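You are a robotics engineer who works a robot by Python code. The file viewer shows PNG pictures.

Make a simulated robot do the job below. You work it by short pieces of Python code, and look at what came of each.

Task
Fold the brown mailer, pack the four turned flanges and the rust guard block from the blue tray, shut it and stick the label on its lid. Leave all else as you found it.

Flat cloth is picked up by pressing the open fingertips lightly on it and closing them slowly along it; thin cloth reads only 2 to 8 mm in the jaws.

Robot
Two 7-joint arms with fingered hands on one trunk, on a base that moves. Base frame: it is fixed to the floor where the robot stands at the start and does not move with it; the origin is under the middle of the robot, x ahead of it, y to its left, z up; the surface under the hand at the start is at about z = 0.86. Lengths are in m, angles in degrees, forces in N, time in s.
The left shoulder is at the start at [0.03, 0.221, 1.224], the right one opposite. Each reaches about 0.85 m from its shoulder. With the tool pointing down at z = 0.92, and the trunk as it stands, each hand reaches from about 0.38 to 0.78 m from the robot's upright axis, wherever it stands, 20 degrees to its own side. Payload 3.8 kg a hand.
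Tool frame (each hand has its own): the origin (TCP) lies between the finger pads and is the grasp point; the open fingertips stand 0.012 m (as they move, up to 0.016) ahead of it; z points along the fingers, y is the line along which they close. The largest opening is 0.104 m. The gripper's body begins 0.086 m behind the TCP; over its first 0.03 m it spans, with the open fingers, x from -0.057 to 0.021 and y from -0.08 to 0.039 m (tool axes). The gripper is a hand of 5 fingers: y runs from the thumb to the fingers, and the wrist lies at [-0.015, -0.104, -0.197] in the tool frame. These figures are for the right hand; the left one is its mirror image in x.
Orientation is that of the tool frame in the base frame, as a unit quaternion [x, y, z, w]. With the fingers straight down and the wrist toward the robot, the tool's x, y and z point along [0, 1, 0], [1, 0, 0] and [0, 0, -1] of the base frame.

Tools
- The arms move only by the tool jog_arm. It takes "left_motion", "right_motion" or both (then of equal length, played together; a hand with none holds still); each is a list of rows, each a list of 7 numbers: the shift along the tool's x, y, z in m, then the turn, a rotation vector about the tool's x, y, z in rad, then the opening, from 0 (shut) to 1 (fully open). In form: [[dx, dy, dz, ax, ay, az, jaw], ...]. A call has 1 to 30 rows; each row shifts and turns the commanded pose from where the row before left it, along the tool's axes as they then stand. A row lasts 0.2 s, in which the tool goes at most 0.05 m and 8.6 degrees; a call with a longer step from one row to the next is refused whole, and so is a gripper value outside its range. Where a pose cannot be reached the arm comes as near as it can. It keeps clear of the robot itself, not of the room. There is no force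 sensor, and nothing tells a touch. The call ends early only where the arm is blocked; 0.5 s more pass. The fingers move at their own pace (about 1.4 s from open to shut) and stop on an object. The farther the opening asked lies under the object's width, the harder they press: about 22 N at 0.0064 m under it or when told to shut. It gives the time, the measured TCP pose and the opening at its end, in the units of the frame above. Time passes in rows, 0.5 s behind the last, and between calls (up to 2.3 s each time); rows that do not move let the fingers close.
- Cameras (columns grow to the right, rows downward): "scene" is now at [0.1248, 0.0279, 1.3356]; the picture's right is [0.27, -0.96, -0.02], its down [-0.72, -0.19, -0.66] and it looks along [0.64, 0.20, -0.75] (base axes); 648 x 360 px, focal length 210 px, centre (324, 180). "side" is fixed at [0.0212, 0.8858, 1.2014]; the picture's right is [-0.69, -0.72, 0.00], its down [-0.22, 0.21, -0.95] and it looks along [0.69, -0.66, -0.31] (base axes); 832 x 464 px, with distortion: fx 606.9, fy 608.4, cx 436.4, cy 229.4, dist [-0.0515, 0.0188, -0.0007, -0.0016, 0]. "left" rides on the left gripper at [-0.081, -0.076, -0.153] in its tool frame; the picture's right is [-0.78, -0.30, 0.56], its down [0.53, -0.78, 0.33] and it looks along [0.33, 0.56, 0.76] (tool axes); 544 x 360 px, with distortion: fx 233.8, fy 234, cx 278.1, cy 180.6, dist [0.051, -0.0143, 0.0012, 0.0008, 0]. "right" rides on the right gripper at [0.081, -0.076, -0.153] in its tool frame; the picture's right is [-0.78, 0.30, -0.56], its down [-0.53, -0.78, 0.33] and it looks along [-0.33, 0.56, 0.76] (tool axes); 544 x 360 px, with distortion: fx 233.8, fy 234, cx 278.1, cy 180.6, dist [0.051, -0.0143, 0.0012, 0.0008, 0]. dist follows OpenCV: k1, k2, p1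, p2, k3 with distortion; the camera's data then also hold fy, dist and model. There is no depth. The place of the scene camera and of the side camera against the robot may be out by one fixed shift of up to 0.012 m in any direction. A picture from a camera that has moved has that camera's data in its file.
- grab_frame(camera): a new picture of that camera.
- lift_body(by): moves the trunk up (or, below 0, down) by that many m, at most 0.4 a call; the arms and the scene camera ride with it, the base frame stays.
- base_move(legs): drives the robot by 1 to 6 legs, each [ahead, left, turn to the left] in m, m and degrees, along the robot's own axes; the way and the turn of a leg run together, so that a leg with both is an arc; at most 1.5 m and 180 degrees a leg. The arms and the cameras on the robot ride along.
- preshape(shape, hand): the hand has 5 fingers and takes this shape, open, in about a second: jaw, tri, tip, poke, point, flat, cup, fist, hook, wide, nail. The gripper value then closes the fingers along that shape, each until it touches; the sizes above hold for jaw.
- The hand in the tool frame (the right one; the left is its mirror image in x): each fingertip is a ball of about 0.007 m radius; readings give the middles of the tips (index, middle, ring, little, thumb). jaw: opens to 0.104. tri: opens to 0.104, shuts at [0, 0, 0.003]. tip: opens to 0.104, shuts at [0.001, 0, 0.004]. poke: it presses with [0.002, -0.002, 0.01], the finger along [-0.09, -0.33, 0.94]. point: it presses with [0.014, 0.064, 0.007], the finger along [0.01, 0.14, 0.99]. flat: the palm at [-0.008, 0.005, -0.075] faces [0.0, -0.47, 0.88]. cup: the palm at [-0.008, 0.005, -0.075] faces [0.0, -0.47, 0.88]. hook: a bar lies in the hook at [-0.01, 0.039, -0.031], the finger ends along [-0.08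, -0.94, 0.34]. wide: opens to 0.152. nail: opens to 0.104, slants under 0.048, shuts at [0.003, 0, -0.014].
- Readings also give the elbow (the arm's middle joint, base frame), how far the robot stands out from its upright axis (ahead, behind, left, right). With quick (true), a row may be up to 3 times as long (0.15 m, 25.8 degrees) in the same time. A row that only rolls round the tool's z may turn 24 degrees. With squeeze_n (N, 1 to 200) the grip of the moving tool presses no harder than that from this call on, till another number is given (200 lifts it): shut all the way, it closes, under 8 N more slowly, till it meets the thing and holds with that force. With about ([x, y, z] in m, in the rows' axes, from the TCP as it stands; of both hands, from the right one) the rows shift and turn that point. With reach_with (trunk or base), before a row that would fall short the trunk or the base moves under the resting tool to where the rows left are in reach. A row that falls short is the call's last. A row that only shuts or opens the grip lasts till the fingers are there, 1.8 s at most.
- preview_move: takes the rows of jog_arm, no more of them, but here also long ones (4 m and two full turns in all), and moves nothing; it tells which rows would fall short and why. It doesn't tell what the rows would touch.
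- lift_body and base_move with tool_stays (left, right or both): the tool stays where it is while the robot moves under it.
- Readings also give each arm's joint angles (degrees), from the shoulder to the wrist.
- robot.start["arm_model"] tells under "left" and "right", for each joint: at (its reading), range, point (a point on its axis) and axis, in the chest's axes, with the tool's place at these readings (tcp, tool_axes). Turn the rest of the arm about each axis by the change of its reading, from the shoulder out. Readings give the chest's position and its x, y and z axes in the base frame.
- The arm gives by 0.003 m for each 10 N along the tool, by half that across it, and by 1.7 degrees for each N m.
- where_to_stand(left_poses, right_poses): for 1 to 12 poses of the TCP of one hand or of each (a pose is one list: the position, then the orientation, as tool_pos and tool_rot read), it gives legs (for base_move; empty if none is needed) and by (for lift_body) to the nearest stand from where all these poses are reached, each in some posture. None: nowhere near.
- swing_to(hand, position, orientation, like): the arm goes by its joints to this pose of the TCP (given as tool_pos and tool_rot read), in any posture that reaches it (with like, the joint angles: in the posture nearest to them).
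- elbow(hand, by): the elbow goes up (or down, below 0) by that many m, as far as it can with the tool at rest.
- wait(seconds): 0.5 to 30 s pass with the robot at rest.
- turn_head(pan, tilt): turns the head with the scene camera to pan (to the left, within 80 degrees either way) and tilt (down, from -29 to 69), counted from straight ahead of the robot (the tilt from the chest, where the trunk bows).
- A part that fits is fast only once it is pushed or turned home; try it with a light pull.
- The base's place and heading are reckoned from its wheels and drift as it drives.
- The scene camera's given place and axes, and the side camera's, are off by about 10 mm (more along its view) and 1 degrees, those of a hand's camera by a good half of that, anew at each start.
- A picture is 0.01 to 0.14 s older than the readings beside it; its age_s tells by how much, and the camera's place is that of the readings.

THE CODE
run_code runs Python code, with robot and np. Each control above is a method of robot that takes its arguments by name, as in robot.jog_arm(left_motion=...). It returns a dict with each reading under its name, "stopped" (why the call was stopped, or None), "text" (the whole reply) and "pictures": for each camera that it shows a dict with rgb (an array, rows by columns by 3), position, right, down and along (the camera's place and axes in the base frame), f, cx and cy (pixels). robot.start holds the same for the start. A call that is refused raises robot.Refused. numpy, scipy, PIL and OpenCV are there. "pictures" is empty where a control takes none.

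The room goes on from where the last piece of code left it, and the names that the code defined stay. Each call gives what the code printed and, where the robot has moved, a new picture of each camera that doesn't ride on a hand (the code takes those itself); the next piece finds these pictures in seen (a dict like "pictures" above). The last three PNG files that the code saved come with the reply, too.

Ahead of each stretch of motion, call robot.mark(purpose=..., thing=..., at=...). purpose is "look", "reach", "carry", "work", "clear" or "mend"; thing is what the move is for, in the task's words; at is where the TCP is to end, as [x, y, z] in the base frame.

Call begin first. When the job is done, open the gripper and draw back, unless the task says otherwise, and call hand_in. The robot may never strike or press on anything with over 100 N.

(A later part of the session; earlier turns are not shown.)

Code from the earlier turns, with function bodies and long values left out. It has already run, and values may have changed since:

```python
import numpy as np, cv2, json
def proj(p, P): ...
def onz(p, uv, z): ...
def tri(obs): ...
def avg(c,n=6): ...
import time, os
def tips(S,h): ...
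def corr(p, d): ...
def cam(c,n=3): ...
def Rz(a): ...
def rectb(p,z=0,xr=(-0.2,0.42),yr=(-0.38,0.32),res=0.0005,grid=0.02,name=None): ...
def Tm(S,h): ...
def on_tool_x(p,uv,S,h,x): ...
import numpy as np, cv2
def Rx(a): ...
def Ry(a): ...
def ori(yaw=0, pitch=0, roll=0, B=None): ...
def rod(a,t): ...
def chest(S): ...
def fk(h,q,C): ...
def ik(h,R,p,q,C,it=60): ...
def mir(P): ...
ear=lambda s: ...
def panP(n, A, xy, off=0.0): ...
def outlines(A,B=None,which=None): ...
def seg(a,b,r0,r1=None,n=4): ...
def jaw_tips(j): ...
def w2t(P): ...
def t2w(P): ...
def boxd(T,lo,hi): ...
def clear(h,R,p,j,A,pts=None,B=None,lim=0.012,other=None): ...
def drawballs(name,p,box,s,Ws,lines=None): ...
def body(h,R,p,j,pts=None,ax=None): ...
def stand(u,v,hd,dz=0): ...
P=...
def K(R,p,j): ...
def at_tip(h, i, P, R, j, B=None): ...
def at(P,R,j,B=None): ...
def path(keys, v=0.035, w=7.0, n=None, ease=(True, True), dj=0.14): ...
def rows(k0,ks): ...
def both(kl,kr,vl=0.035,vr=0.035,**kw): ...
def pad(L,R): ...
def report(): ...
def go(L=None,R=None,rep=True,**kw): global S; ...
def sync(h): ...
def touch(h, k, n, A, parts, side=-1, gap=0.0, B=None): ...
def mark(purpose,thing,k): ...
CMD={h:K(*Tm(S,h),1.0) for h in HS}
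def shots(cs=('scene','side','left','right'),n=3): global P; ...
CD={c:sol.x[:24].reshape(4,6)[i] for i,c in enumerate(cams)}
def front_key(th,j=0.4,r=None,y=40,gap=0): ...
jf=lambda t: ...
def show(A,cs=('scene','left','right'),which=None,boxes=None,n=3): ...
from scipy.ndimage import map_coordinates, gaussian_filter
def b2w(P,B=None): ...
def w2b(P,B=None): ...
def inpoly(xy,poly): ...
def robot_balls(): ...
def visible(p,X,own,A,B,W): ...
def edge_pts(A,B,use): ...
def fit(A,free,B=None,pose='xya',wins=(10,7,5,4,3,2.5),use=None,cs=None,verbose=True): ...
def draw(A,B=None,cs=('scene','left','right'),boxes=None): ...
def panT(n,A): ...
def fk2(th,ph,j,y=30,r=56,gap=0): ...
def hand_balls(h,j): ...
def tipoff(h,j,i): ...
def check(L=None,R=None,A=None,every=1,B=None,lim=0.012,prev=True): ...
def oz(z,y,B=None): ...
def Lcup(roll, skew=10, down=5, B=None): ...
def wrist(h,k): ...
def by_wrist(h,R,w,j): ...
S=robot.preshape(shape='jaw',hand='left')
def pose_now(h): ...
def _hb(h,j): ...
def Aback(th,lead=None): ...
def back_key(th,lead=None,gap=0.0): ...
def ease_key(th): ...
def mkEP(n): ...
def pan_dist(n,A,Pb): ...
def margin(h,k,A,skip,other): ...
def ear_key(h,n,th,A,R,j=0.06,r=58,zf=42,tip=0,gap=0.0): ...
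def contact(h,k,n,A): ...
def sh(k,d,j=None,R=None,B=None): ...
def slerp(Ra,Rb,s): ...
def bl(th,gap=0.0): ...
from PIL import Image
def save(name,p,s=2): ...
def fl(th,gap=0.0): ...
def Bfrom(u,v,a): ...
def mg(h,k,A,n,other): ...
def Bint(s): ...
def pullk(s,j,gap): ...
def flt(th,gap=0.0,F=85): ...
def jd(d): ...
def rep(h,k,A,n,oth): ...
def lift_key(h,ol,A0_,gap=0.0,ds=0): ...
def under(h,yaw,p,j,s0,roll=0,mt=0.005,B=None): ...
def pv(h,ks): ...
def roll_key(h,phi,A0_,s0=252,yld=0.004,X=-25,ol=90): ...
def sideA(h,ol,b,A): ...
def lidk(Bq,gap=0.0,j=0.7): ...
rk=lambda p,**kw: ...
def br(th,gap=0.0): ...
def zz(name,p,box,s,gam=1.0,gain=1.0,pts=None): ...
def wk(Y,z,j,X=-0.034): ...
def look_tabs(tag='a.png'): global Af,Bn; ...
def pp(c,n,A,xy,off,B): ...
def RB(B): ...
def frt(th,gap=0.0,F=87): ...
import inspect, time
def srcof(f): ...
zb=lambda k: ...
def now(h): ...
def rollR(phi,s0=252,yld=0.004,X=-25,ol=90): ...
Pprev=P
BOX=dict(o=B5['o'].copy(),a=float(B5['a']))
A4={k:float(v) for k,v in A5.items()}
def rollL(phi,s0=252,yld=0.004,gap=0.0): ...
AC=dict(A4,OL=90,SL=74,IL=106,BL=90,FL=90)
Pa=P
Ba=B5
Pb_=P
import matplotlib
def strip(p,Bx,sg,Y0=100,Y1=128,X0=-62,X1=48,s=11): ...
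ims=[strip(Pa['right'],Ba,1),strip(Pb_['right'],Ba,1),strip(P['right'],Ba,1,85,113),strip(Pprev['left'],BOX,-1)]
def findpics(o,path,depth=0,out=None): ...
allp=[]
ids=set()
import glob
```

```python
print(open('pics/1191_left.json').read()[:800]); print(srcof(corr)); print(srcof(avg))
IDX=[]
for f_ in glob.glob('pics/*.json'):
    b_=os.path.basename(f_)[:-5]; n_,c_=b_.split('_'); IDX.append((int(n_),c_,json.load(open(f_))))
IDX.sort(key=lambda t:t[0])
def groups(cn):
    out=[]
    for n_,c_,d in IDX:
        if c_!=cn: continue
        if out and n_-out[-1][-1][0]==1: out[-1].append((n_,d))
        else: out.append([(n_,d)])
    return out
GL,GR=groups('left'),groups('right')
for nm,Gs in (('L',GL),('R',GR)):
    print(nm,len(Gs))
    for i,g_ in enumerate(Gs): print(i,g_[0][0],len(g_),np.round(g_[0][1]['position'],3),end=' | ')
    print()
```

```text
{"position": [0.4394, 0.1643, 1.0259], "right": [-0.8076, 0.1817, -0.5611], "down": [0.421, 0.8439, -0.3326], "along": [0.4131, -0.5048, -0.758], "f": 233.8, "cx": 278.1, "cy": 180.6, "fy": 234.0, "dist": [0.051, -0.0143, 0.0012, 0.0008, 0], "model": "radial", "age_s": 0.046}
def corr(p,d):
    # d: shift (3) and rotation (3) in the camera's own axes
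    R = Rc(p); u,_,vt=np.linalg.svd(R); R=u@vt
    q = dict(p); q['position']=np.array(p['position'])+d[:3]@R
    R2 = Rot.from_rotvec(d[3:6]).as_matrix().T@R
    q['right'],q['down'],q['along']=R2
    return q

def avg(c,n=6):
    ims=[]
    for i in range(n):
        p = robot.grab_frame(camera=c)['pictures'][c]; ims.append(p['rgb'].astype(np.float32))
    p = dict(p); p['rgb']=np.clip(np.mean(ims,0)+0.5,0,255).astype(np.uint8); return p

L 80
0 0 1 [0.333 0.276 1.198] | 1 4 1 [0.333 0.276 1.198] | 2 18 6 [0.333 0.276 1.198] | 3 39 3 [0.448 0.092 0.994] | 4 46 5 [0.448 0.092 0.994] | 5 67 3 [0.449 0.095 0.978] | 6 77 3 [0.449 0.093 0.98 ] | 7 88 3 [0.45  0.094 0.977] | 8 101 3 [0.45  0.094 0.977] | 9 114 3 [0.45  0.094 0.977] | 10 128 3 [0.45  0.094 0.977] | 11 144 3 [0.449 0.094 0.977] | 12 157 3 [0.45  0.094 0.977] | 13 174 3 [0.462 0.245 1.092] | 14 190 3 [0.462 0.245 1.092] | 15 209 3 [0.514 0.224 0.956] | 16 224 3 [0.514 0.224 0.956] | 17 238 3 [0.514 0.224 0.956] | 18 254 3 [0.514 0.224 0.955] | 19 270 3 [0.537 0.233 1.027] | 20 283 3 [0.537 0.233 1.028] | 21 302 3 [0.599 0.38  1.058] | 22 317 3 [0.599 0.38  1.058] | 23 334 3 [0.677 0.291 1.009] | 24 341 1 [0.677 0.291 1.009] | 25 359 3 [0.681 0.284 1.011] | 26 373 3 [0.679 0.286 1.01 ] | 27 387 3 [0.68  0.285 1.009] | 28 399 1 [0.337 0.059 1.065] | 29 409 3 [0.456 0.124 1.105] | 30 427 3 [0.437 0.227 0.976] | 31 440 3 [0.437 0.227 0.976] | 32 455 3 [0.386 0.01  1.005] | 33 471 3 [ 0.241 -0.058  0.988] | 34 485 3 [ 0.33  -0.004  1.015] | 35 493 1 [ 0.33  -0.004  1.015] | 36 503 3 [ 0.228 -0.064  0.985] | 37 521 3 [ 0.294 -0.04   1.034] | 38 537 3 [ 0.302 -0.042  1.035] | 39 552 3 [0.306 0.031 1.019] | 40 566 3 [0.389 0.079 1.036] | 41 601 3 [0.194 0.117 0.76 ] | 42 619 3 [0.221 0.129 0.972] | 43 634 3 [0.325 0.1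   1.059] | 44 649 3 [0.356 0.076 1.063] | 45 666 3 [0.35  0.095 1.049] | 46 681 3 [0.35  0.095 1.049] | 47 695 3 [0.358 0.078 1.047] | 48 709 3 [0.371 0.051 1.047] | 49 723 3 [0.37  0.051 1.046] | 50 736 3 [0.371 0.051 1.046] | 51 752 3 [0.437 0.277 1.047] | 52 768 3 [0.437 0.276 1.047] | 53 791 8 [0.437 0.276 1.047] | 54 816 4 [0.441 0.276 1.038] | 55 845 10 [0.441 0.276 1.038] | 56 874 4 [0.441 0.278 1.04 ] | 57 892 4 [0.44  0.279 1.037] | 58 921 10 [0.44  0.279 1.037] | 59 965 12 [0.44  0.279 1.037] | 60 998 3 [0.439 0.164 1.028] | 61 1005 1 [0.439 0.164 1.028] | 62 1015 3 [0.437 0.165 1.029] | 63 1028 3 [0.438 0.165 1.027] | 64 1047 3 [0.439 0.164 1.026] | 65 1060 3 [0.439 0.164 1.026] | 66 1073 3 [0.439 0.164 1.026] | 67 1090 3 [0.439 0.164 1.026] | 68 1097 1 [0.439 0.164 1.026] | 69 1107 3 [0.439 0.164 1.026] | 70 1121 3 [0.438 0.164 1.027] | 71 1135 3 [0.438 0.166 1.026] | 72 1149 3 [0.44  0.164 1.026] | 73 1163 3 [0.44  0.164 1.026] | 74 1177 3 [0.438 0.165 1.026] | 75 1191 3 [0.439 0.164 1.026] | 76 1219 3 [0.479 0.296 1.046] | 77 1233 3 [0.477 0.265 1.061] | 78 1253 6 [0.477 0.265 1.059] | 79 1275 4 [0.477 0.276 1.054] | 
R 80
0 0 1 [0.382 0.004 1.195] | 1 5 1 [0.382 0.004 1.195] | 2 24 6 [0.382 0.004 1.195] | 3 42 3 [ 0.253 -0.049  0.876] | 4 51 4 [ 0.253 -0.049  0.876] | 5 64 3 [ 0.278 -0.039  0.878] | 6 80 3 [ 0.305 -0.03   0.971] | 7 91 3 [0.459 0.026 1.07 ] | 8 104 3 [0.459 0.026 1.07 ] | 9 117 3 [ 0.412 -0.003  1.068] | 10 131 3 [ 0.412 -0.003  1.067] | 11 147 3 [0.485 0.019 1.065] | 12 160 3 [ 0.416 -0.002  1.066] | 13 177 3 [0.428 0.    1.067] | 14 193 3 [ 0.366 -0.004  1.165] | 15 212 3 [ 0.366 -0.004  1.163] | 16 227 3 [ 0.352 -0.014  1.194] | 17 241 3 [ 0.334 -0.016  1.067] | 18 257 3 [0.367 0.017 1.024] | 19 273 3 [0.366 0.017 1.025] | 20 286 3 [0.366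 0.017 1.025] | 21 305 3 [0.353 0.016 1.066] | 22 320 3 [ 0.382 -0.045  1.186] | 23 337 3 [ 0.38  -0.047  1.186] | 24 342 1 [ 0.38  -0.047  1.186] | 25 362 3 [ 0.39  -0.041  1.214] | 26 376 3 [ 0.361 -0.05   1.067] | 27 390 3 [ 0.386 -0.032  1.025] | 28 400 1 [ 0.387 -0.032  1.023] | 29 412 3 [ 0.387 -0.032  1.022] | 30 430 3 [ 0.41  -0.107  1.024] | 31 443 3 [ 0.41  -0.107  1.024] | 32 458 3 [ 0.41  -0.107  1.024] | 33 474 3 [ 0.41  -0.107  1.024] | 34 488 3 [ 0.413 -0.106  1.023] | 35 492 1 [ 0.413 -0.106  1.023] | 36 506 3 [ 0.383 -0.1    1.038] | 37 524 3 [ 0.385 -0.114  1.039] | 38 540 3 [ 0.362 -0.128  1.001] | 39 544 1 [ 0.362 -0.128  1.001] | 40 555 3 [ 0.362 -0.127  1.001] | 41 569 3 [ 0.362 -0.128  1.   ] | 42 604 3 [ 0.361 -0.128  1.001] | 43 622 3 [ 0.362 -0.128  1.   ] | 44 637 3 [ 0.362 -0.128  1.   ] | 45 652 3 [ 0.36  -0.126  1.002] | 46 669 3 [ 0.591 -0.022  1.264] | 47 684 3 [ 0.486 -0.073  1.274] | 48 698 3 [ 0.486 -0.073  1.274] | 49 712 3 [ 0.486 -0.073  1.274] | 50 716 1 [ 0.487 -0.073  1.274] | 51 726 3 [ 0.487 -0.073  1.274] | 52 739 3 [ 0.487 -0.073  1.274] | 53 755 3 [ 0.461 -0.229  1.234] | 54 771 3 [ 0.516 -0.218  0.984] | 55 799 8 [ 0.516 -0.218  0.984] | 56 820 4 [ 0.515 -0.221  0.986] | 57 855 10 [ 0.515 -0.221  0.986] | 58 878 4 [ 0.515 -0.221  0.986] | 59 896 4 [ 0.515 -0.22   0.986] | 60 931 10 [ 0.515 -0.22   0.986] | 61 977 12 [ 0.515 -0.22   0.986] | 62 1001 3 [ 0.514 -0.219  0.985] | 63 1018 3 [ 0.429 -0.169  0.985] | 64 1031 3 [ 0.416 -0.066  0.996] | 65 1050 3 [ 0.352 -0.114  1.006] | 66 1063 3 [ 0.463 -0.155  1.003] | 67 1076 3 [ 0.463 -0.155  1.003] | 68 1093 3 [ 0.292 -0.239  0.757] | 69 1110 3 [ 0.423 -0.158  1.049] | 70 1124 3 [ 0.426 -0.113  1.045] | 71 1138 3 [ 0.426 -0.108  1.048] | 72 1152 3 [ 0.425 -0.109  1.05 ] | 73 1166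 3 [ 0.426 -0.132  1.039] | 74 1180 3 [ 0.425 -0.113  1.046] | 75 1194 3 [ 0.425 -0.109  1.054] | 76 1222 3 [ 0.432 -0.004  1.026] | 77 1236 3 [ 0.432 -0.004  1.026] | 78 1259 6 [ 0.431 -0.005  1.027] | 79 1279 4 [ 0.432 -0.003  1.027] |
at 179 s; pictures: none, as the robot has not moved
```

```python
def load(cn,i):
    g_=(GL if cn=='left' else GR)[i]; d=dict(g_[-1][1])
    d['rgb']=np.clip(np.mean([np.asarray(Image.open('pics/%03d_%s.png'%(n_,cn)).convert('RGB'),float) for n_,_ in g_],0)+0.5,0,255).astype(np.uint8)
    return corr(d,CD[cn])
BR_=Bfrom(0.1193,0.1506,-2.4) if abs(Bfrom(0.1193,0.1506,-2.4)['o'][0]-0.55)<0.05 else Bfrom(119.3,150.6,-2.4)
ims=[strip(load('left',i),BR_,-1,y0,y0+22,s=10) for i,y0 in [(67,105),(71,88),(72,94),(73,105),(74,105),(75,105)]]
Image.fromarray(np.concatenate(ims,0)).save('a.png')
ims=[strip(load('right',i),BR_,-1,105,130,s=10) for i in (63,64,65,66)]+[strip(load('right',78),Ba,1,100,122,s=10)]
Image.fromarray(np.concatenate(ims,0)).save('b.png')
for i in (63,64,65,66): print((w2b(np.array(load('right',i)['position']),BR_)*1000).round(0))
```

```text
[-107. -253.  121.]
[-124. -152.  132.]
[-188. -201.  141.]
[ -78. -236.  139.]
at 179 s; pictures: a.png, b.png
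```

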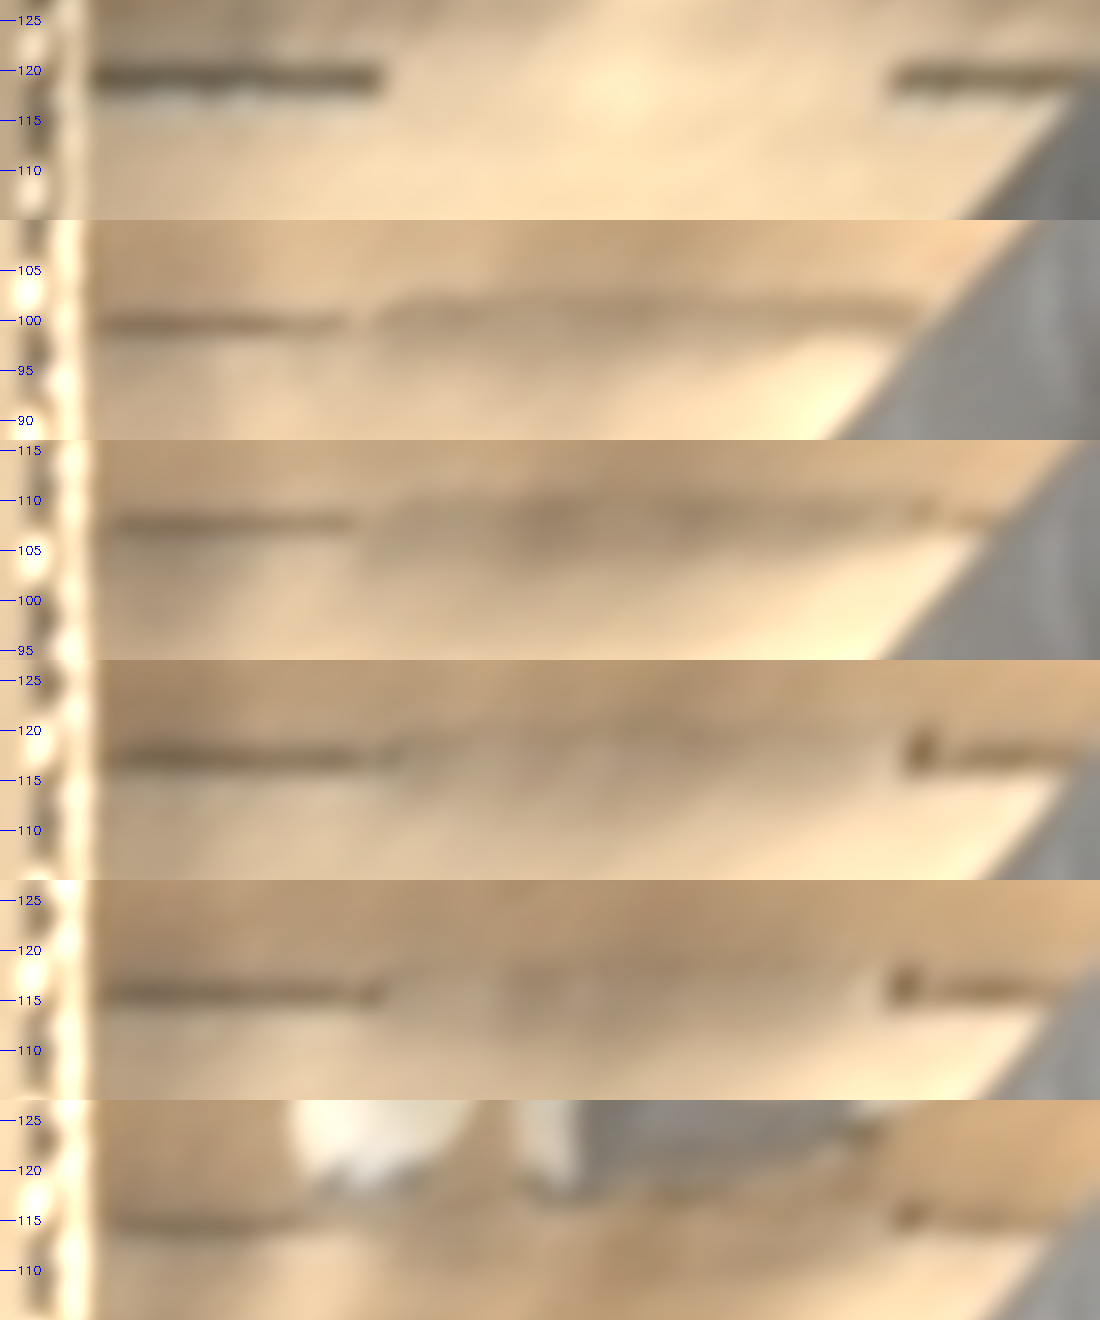

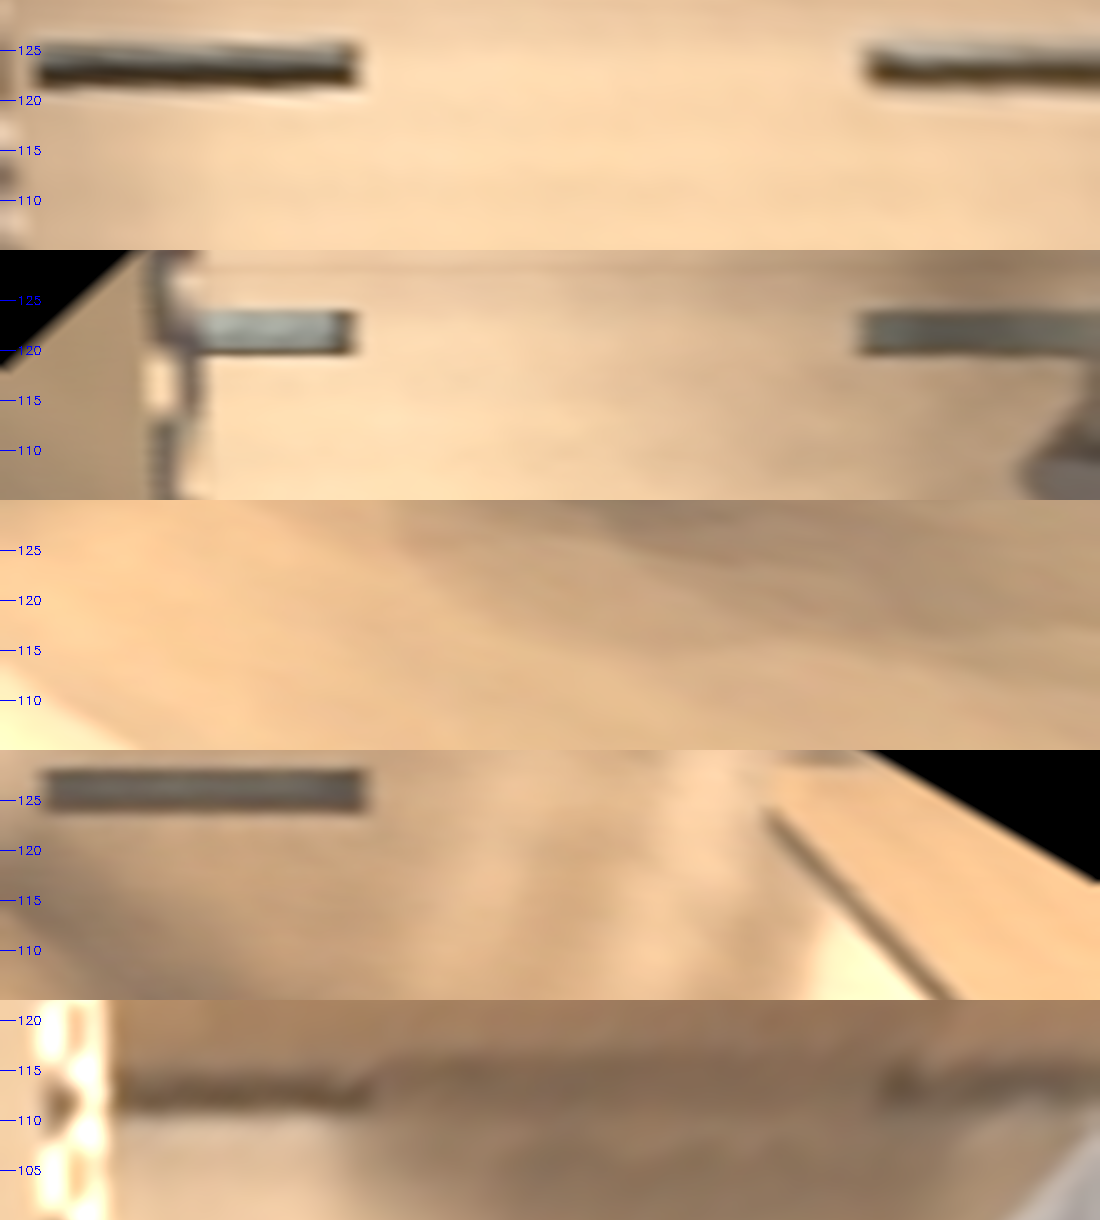

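```python
b,lab=hand_balls('right',0.3)
for x,l in zip(b,lab):
    if l.split('_')[0] in('index','middle','thumb','palm'): print(l,(x*1000).round(0))
A5,B5=fit(dict(AC,SL=65,IL=100),['F','B','OR','OL','SL','IL','WL'],B=Ba,wins=(6,5,4,3,2.5,2))
print(w2b(B5['o'])*1000,B5['a'],BOX['a'])
```

```text
index_tip [ 6. 22.  4.  7.]
index [ 6. 26. -9.  8.]
index [  6.  29. -22.   9.]
index [  6.  32. -34.  10.]
index [  6.  30. -50.  10.]
index [  6.  28. -65.  10.]
index [  6.  26. -80.  11.]
middle_tip [-11.  23.   4.   7.]
middle [-11.  30.  -9.   8.]
middle [-11.  36. -21.   9.]
middle [-11.  43. -34.  10.]
middle [-11.  38. -49.  10.]
middle [-11.  32. -65.  10.]
middle [-11.  26. -80.  11.]
thumb_tip [  0. -23.   3.   8.]
thumb [  1. -26. -11.   9.]
thumb [  1. -29. -25.  10.]
thumb [  2. -33. -39.  10.]
thumb [  2. -36. -53.  11.]
thumb [  3. -34. -66.  12.]
thumb [  3. -32. -80.  14.]
thumb [  4. -30. -93.  15.]
palm [  3.  18. -90.  16.]
palm [  1.   0. -99.  18.]
palm [  -0.  -17. -109.   20.]
palm [  -2.  -35. -118.   22.]
palm [-18.  18. -90.  16.]
palm [-18.   0. -99.  18.]
palm [ -17.  -17. -109.   20.]
palm [ -17.  -35. -118.   22.]
palm [-40.  18. -90.  16.]
palm [-37.   0. -99.  18.]
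palm [ -35.  -17. -109.   20.]
palm [ -32.  -35. -118.   22.]
fit table [118.8 149.4   2.2] a -3.2 p 0.0 r 0.0 F=88.7(0.2) B=83.5(0.1) OR=87.7(0.4) OL=90.7(0.2) SL=56.9(2.1) IL=99.9(1.9) WL=23.5(0.5) n [376, 387, 197, 164] med 0.48
[-0.1433 -1.3513  0.    ] -3.1899837572627407 -2.1601405744336586
at 179 s; pictures: none, as the robot has not moved
```

```python
BOX=dict(o=B5['o'].copy(),a=-2.8)
AC=dict(A4,OL=90.5,SL=80,IL=100,BL=90,FL=90,WL=22,B=84.7)
kL=now('left'); print((w2b(kL[1])*1000).round(1))
WLo=np.r_[body('left',kL[0],kL[1],0.38)[0],body('left',ori(-90,2),kL[1]+[0,0,-0.008],0.1)[0]]
q=np.array(S['right_joint angles'],float)
for yaw in (0,10,20,30):
  for p,ro in ((6,0),(10,0),(6,-8),(6,8)):
    k=at_tip('right',0,(-0.064,0.114,0.083),ori(yaw,p,ro),0.3)
    qq,e,er,pts=ik('right',k[0],k[1],q,chest(S),80)
    print(yaw,p,ro,qq.round(0),round(e*1000),clear('right',*k,AC,pts,None,0.008,WLo),pv('right',[at((-0.04,-0.02,0.11),ori(70,0),0.35),at((-0.09,0.05,0.12),ori(40,0),0.3),k])[:110])
```

```text
[  0.8 120.   36.3]
0 6 0 [ 57. -14. -70.  77.   4. -95.  73.] 0 FL/index_tip 6, OL/index_tip 4, SL/index_tip -1, IL/index_tip -1, OTHER/middle 20 every row is in reach
0 10 0 [ 53. -14. -70.  79.  -3. -95.  72.] 0 FL/index_tip 6, OL/index_tip 4, SL/index_tip -1, IL/index_tip -1, OTHER/middle 22 every row is in reach
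0 6 -8 [ 62. -18. -74.  69.   7. -98.  71.] 0 FL/index_tip 6, OL/index_tip 4, SL/index_tip -1, IL/index_tip -1, OTHER/middle 20 every row is in reach
0 6 8 [ 52. -10. -66.  83.   1. -91.  74.] 0 FL/index_tip 6, OL/index_tip 4, SL/index_tip -1, IL/index_tip -1, OTHER/middle 20 every row is in reach
10 6 0 [ 56.  -9. -69.  82.   7. -90.  64.] 0 FL/index_tip 6, OL/index_tip 4, SL/index_tip -1, IL/index_tip -1, OTHER/middle 17 every row is in reach
10 10 0 [ 52.  -9. -68.  85.  -0. -89.  63.] 0 FL/index_tip 6, OL/index_tip 4, SL/index_tip -1, IL/index_tip -1, OTHER/middle 19 every row is in reach
10 6 -8 [ 60. -13. -72.  77.   7. -94.  62.] 0 FL/index_tip 6, OL/index_tip 4, SL/index_tip -1, IL/index_tip -1, OTHER/ring 18 every row is in reach
10 6 8 [ 51.  -6. -65.  87.   6. -85.  65.] 0 FL/index_tip 6, OL/index_tip 4, SL/index_tip -1, IL/index_tip -1, OTHER/middle 16 every row is in reach
20 6 0 [ 55.  -5. -67.  86.  11. -84.  55.] 0 FL/index_tip 6, OL/index_tip 4, SL/index_tip -1, IL/index_tip -1, OTHER/ring 12 every row is in reach
20 10 0 [ 51.  -5. -67.  89.   5. -82.  55.] 0 FL/index_tip 6, OL/index_tip 4, SL/index_tip -1, IL/index_tip -1, OTHER/ring 15 every row is in reach
20 6 -8 [ 58.  -9. -71.  82.  10. -88.  53.] 0 FL/index_tip 6, OL/index_tip 4, SL/index_tip -1, IL/index_tip -1, OTHER/ring 13 every row is in reach
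20 6 8 [ 51.  -2. -64.  89.  13. -79.  56.] 0 FL/index_tip 6, OL/index_tip 4, SL/index_tip -1, IL/index_tip -1, OTHER/ring 12 every row is in reach
30 6 0 [ 55.  -2. -66.  88.  17. -78.  45.] 0 FL/index_tip 6, OL/index_tip 4, SL/index_tip -1, IL/index_tip -1, OTHER/ring 7 every row is in reach
30 10 0 [ 51.  -1. -65.  91.  11. -75.  45.] 0 FL/index_tip 6, OL/index_tip 4, SL/index_tip -1, IL/index_tip -1, OTHER/ring 10 every row is in reach
30 6 -8 [ 57.  -5. -69.  86.  14. -82.  44.] 0 FL/index_tip 6, OL/index_tip 4, SL/index_tip -1, IL/index_tip -1, OTHER/ring 10 every row is in reach
30 6 8 [ 52.   1. -62.  90.  21. -73.  46.] 0 FL/index_tip 6, OL/index_tip 4, SL/index_tip -1, IL/index_tip -1, OTHER/ring 6 every row is in reach
at 179 s; pictures: scene, side
```

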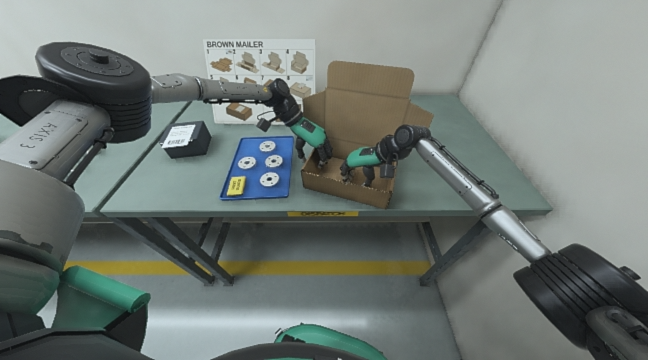

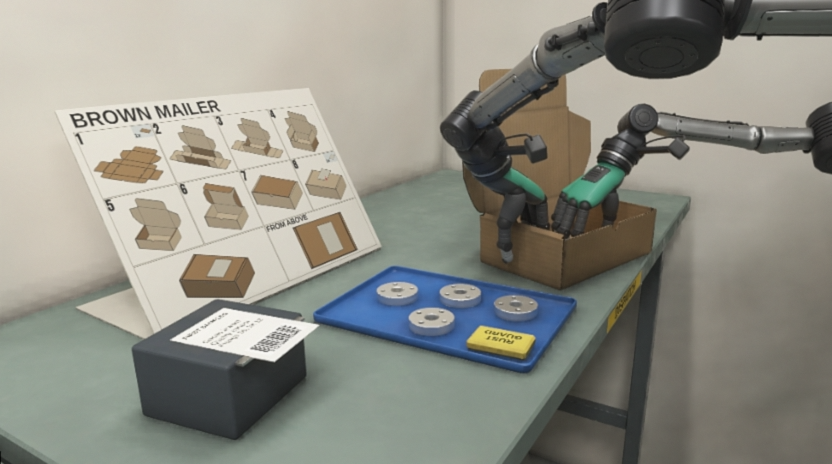

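```python
ksp=at_tip('right',0,(-0.062,0.1145,0.091),ori(12,7),0.3)
RKs=[CMD['right'],sh(CMD['right'],(0,0,0.014)),at((-0.026,-0.028,0.06),ori(76,0),0.33),at((-0.045,-0.012,0.105),ori(62,2),0.3),at((-0.085,0.050,0.116),ori(32,5),0.3),sh(ksp,(-0.008,-0.004,0.014)),ksp]
R1=path(RKs,v=[0.006,0.025,0.03,0.035,0.03,0.008])
kl1=at((0.002,0.1125,0.026),ori(-90,3),0.19)
L1=path([CMD['left'],kl1],n=4)
print(len(R1)); check(L1,R1,dict(AC,SL=60,IL=100),lim=0.012)
```

```text
18
0 l [  1. 119.  33.] j0.35 [  96.   36. -121.   59.  -33.   61.   88.]  IL/middle_tip -4
0 r [-23. -28.   2.] j0.35 [ 55.  12. -55.  69.  68. -65. -39.]  table/middle_tip -7, base/thumb_tip -9
1 l [  1. 117.  30.] j0.29 [  94.   36. -118.   58.  -33.   62.   87.]  FL/thumb_tip 11, BL/thumb_tip 10, OL/thumb_tip 7, IL/middle_tip -5
1 r [-23. -28.   6.] j0.35 [ 55.  12. -55.  70.  68. -66. -38.]  table/middle_tip -3, base/middle_tip -5
2 l [  2. 114.  27.] j0.22 [  92.   37. -116.   57.  -33.   63.   86.]  FL/thumb_tip 5, BL/thumb_tip 4, OL/thumb_tip 1, IL/middle_tip -6
2 r [-23. -28.  13.] j0.35 [ 56.  12. -55.  70.  68. -66. -38.]  table/middle_tip 5, base/middle_tip 3
3 l [  2. 112.  26.] j0.19 [  91.   37. -114.   56.  -33.   64.   86.]  FL/thumb_tip 3, BL/thumb_tip 1, OL/thumb_tip -2, IL/index_tip -7
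3 r [-23. -28.  30.] j0.35 [ 56.  13. -55.  73.  68. -67. -35.]  
4 l [  2. 112.  26.] j0.19 [  91.   37. -113.   56.  -34.   64.   86.]  FL/thumb_tip 3, BL/thumb_tip 1, OL/thumb_tip -2, IL/index_tip -7
4 r [-26. -28.  57.] j0.33 [ 58.  15. -55.  77.  66. -69. -28.]  
5 l [  2. 112.  26.] j0.19 [  90.   37. -112.   56.  -35.   64.   87.]  FL/thumb_tip 3, BL/thumb_tip 1, OL/thumb_tip -2, IL/index_tip -7
5 r [-32. -24.  81.] j0.32 [ 58.  16. -55.  83.  63. -70. -18.]  
6 l [  2. 112.  26.] j0.19 [  90.   37. -111.   56.  -36.   64.   87.]  FL/thumb_tip 3, BL/thumb_tip 1, OL/thumb_tip -2, IL/index_tip -7
6 r [-42. -15. 102.] j0.30 [ 58.  17. -55.  90.  57. -70.  -6.]  
7 l [  2. 112.  26.] j0.19 [  89.   37. -110.   56.  -37.   65.   87.]  FL/thumb_tip 3, BL/thumb_tip 1, OL/thumb_tip -2, IL/index_tip -7
7 r [-51.  -5. 108.] j0.30 [ 57.  17. -56.  94.  51. -71.   5.]  
8 l [  2. 112.  26.] j0.19 [  89.   37. -109.   56.  -37.   65.   88.]  FL/thumb_tip 3, BL/thumb_tip 1, OL/thumb_tip -2, IL/index_tip -7
8 r [-62.   7. 111.] j0.30 [ 57.  15. -58.  97.  44. -73.  16.]  
9 l [  2. 112.  26.] j0.19 [  88.   37. -108.   56.  -38.   65.   88.]  FL/thumb_tip 3, BL/thumb_tip 1, OL/thumb_tip -2, IL/index_tip -7
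9 r [-72.  21. 114.] j0.30 [ 57.  13. -59.  99.  37. -75.  26.]  
10 l [  2. 112.  26.] j0.19 [  88.   38. -107.   56.  -39.   65.   88.]  FL/thumb_tip 3, BL/thumb_tip 1, OL/thumb_tip -2, IL/index_tip -7
10 r [-80.  36. 116.] j0.30 [ 56.  10. -61. 100.  30. -79.  35.]  
11 l [  2. 112.  26.] j0.19 [  88.   38. -107.   56.  -39.   65.   88.]  FL/thumb_tip 3, BL/thumb_tip 1, OL/thumb_tip -2, IL/index_tip -7
11 r [-85.  51. 116.] j0.30 [ 57.   7. -63.  99.  24. -82.  43.]  
12 l [  2. 112.  26.] j0.19 [  87.   38. -106.   56.  -40.   65.   88.]  FL/thumb_tip 3, BL/thumb_tip 1, OL/thumb_tip -2, IL/index_tip -7, OTHER/palm 37
12 r [-88.  69. 114.] j0.30 [ 57.   2. -66.  96.  18. -86.  51.]  OTHER/middle 37
13 l [  2. 112.  26.] j0.19 [  87.   38. -105.   56.  -41.   66.   89.]  FL/thumb_tip 3, BL/thumb_tip 1, OL/thumb_tip -2, IL/index_tip -7, OTHER/palm 33
13 r [-90.  89. 111.] j0.30 [ 58.  -4. -68.  91.  12. -90.  60.]  OTHER/middle 33
14 l [  2. 112.  26.] j0.19 [  87.   38. -105.   56.  -41.   66.   89.]  FL/thumb_tip 3, BL/thumb_tip 1, OL/thumb_tip -2, IL/index_tip -7, OTHER/palm 31
14 r [-91. 100. 106.] j0.30 [ 58.  -7. -69.  87.  10. -91.  64.]  OTHER/middle 31
15 l [  2. 112.  26.] j0.19 [  86.   38. -104.   56.  -42.   66.   89.]  FL/thumb_tip 3, BL/thumb_tip 1, OL/thumb_tip -2, IL/index_tip -7, OTHER/palm 27
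15 r [-89. 102. 101.] j0.30 [ 58.  -7. -70.  86.  10. -90.  64.]  OTHER/middle 27
16 l [  2. 112.  26.] j0.19 [  86.   38. -103.   56.  -42.   66.   89.]  FL/thumb_tip 3, BL/thumb_tip 1, OL/thumb_tip -2, IL/index_tip -7, OTHER/palm 22
16 r [-85. 104.  95.] j0.30 [ 59.  -7. -71.  84.  10. -89.  65.]  SL/index_tip 8, IL/index_tip 8, OTHER/middle 22
17 l [  2. 112.  26.] j0.19 [  86.   38. -103.   56.  -43.   66.   89.]  FL/thumb_tip 3, BL/thumb_tip 1, OL/thumb_tip -2, IL/index_tip -7, OTHER/palm 18
17 r [-83. 104.  92.] j0.30 [ 59.  -7. -71.  84.  11. -88.  65.]  OL/index_tip 10, SL/index_tip 5, IL/index_tip 5, OTHER/middle 18
every row is in reach
at 179 s; pictures: scene, side
```

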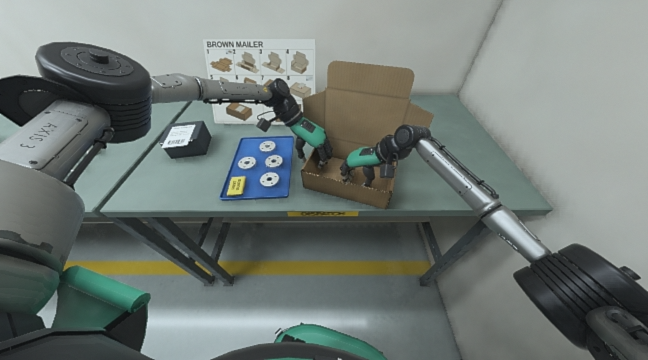

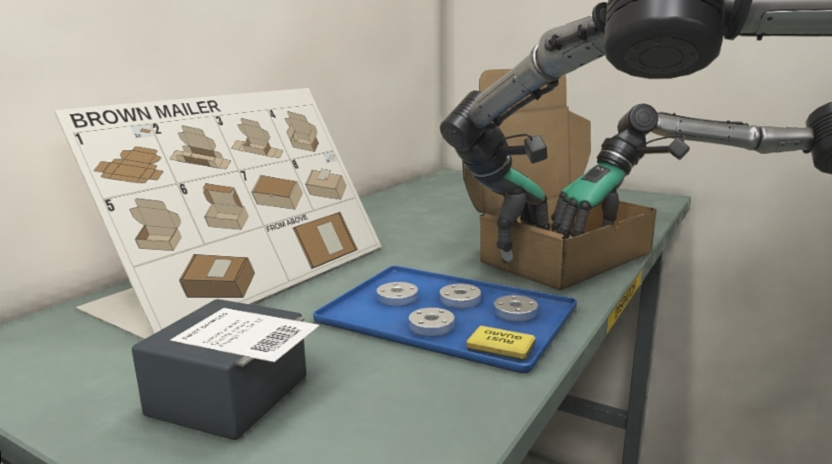

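```python
mark('reach','spine of the left side wall of the brown mailer',ksp)
go(L1,R1)
print((w2b(tips(S,'left'))*1000).round(1)); print((w2b(tips(S,'right'))*1000).round(1))
shots(n=4)
A5,B5=fit(dict(AC,SL=60,IL=102),['F','B','OR','OL','SL','IL','WL'],B=BOX,wins=(6,5,4,3,2.5,2))
tR=tips(S,'right')
for c,nm in (('left','a.png'),('right','b.png')):
    u=proj(P[c],tR[:1])[0]; x0,y0=int(u[0]-50),int(max(0,u[1]-45))
    pts=[(v,(255,0,0)) for v in proj(P[c],tR)]+[(v,(0,0,255)) for v in proj(P[c],b2w([panP('SL',A5,(x,s_),-0.0011) for x in (-77,-62,-45) for s_ in (198,207)],B5))]
    zz(nm,P[c],(x0,y0,x0+110,y0+100),10,gam=0.75,gain=1.4,pts=pts)
print((w2b(tR[:1],B5)*1000).round(1),(panP('SL',A5,(-62,207),-0.0011)*1000).round(1))
```

```text
left box [  2.  111.6  27. ] off cmd (box axes, mm) [ 0.  -0.9  1. ] 0.2 deg w 0.0133 [94.2, 36.0, -119.6, 57.5, -28.2, 62.0, 84.3] elbow [-0.06  0.5   0.35]
right box [-83.4 102.4  93.2] off cmd (box axes, mm) [-0.5 -1.5  1.4] 0.2 deg w 0.031 [63.5, -5.6, -75.1, 84.6, 15.6, -87.9, 69.0] elbow [-0.21 -0.01  0.22]
t 184.0 stopped None chest [-0.0106, -0.0008, 1.2262] [0.0024, -0.0018, -0.0]
[[ -3.8  98.9  23.4]
 [ 13.5  97.3  24.2]
 [ 29.8  92.7  28.6]
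 [ 45.3 101.   40.3]
 [  1.8 127.9  23. ]]
[[ -62.5  112.    92. ]
 [ -58.4   97.5   92.4]
 [ -54.3   79.9   96.7]
 [ -51.7   66.3  108. ]
 [-106.4   97.5   87.4]]
fit table [118.  147.4   2.2] a -3.3 p 0.0 r 0.0 F=89.2(0.2) B=83.2(0.1) OR=88.4(0.3) OL=90.3(0.2) SL=49.5(4.9) IL=112.3(4.8) WL=26.1(2.0) n [278, 373, 160, 191] med 0.48
[[-63.4 113.5  92. ]] [-62.  117.2  80.9]
at 184 s; pictures: scene, side, a.png, b.png
```

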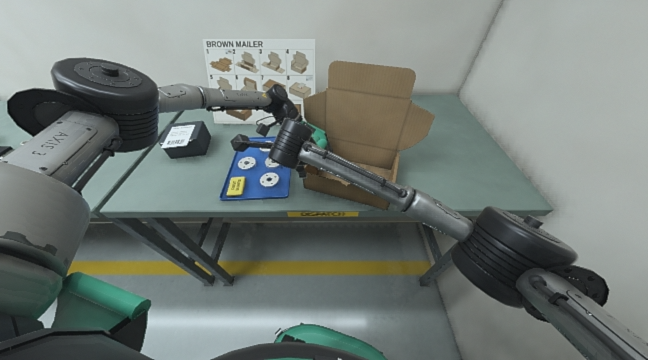

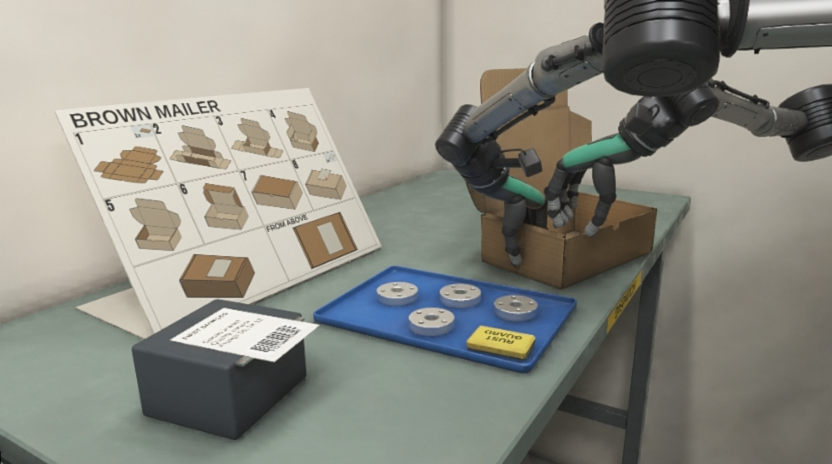

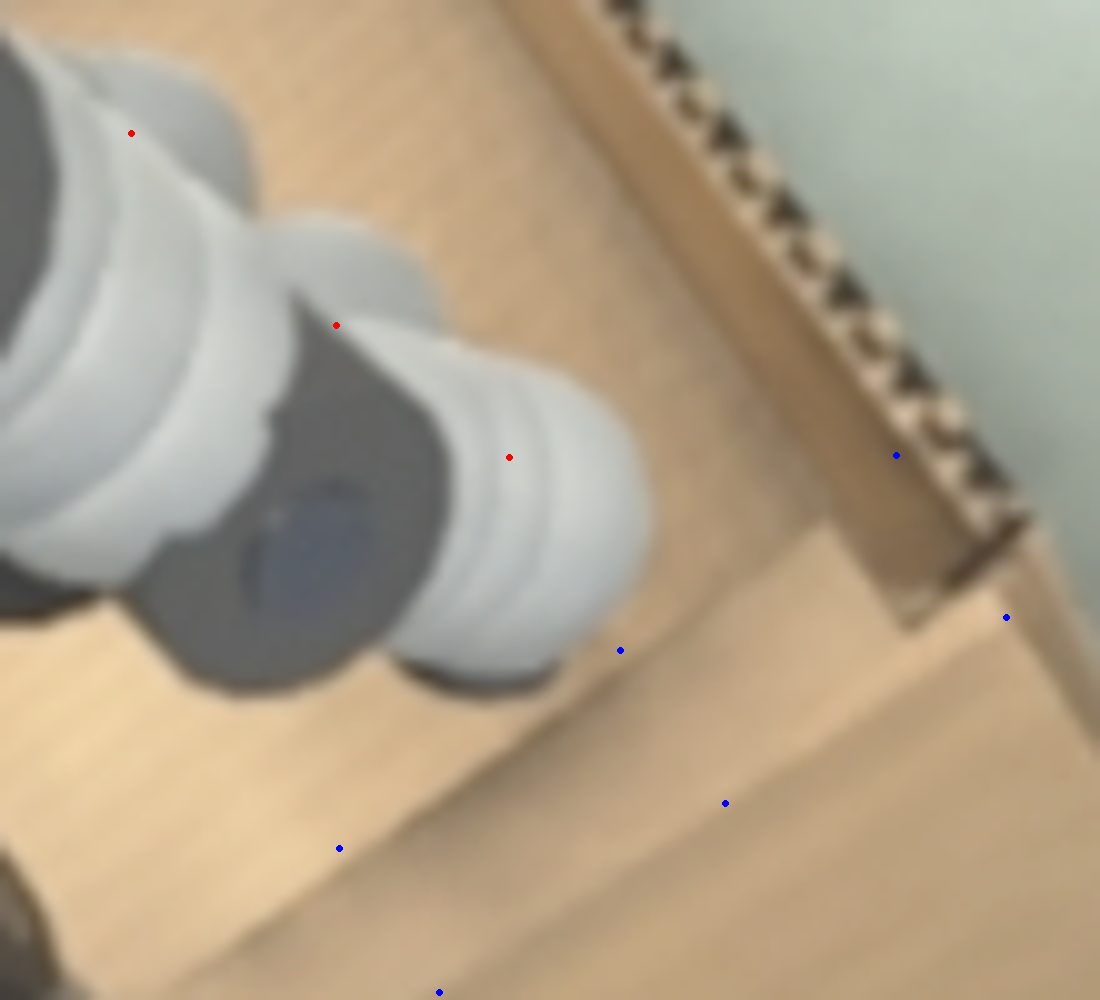

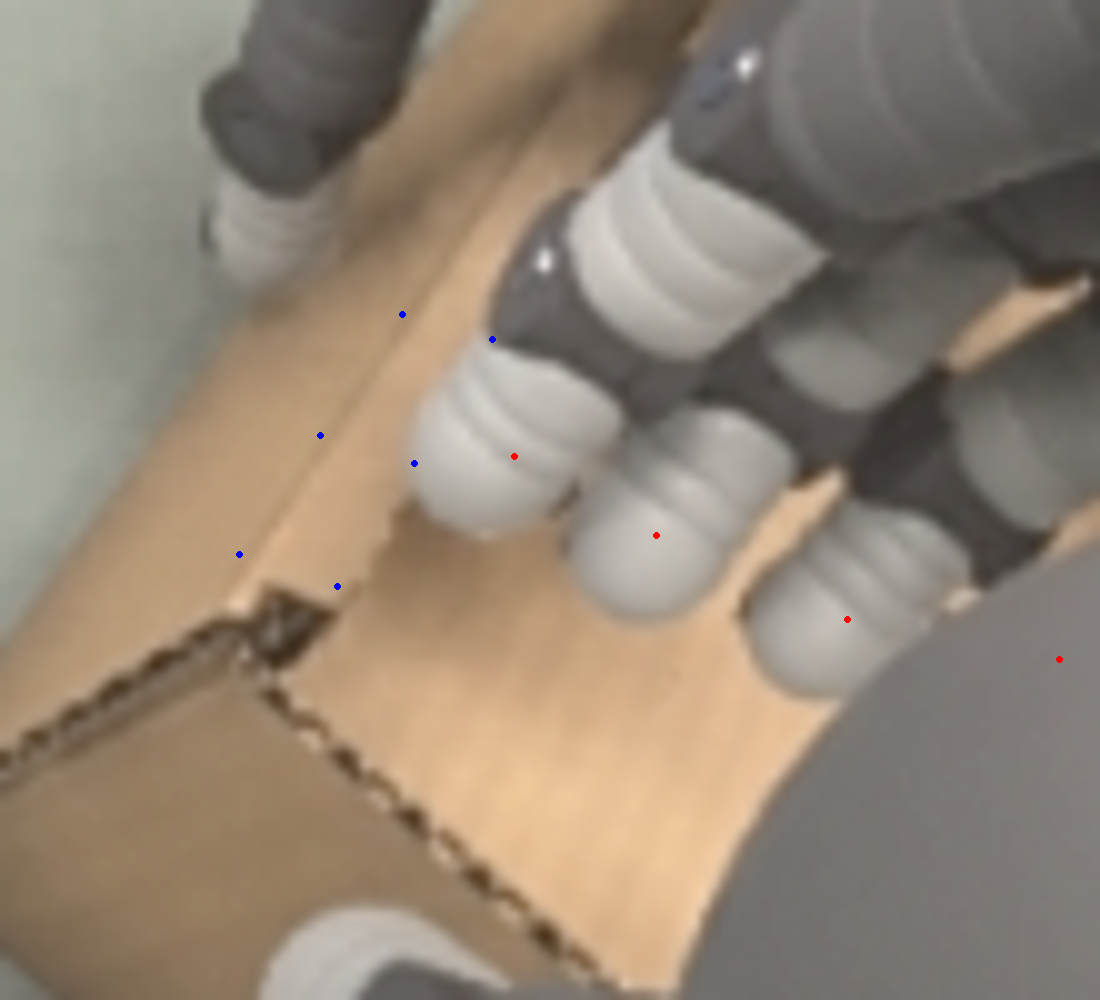

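```python
org={}
for c in ('left','right'):
    u=proj(P[c],tR[:1])[0]; org[c]=np.array([int(u[0]-50),int(max(0,u[1]-45))])
def tz(l,r):
    ul=org['left']+np.array(l)/10-0.5; ur=org['right']+np.array(r)/10-0.5
    return tri([(P['left'],ul),(P['right'],ur)])
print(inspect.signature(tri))
for nm,l,r in [('inner corner',(825,520),(337,600)),('root corner',(905,632),(262,585)),('outer corner',(1000,597),(228,606)),('ball',(500,520),(492,458)),('front wall corner',(1030,520),(240,645))]:
    o=tz(l,r); X=o[0] if isinstance(o,tuple) else o
    print(nm,(w2b(X)*1000).round(1),o[1] if isinstance(o,tuple) else '')
```

```text
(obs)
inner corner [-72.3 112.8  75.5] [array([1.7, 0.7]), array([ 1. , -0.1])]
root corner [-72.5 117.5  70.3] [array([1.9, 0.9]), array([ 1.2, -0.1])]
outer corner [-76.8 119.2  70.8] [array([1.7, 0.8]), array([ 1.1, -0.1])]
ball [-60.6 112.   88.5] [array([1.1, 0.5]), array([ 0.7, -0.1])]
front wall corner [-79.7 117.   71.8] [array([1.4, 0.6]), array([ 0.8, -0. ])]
at 184 s; pictures: none, as the robot has not moved
```

```python
k0=CMD['right']; k1=sh(k0,(0,0.0005,-0.0135))
mark('work','spine of the left side wall of the brown mailer (press down)',k1)
go(None,path([k0,k1],n=5))
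print((w2b(tips(S,'left'))*1000).round(1)); print((w2b(tips(S,'right'))*1000).round(1))
Ph=P; shots(n=4)
for c,nm in (('left','a.png'),('right','b.png')):
    x0,y0=org[c]; zz(nm,P[c],(x0,y0,x0+110,y0+100),10,gam=0.75,gain=1.4)
```

```text
left box [  1.5 110.5  27.3] off cmd (box axes, mm) [-0.5 -2.   1.3] 0.2 deg w 0.0133 [94.0, 35.9, -119.5, 57.3, -28.2, 62.0, 84.2] elbow [-0.06  0.5   0.35]
right box [-82.4 103.4  86.2] off cmd (box axes, mm) [ 0.6 -1.   7.9] 0.7 deg w 0.0322 [69.8, -4.2, -82.6, 84.1, 21.9, -84.6, 76.0] elbow [-0.2  -0.02  0.25]
t 185.2 stopped None chest [-0.0104, -0.0008, 1.225] [0.0024, -0.0018, -0.0]
[[ -4.8  96.5  24.2]
 [ 13.   96.1  24.5]
 [ 29.3  91.6  28.9]
 [ 44.7  99.8  40.6]
 [  1.3 126.8  23.3]]
[[ -61.4  112.9   85.3]
 [ -57.3   98.4   85.7]
 [ -53.3   80.8   89.9]
 [ -50.8   67.1  101.2]
 [-105.3   98.5   80.1]]
at 185 s; pictures: scene, side, a.png, b.png
```

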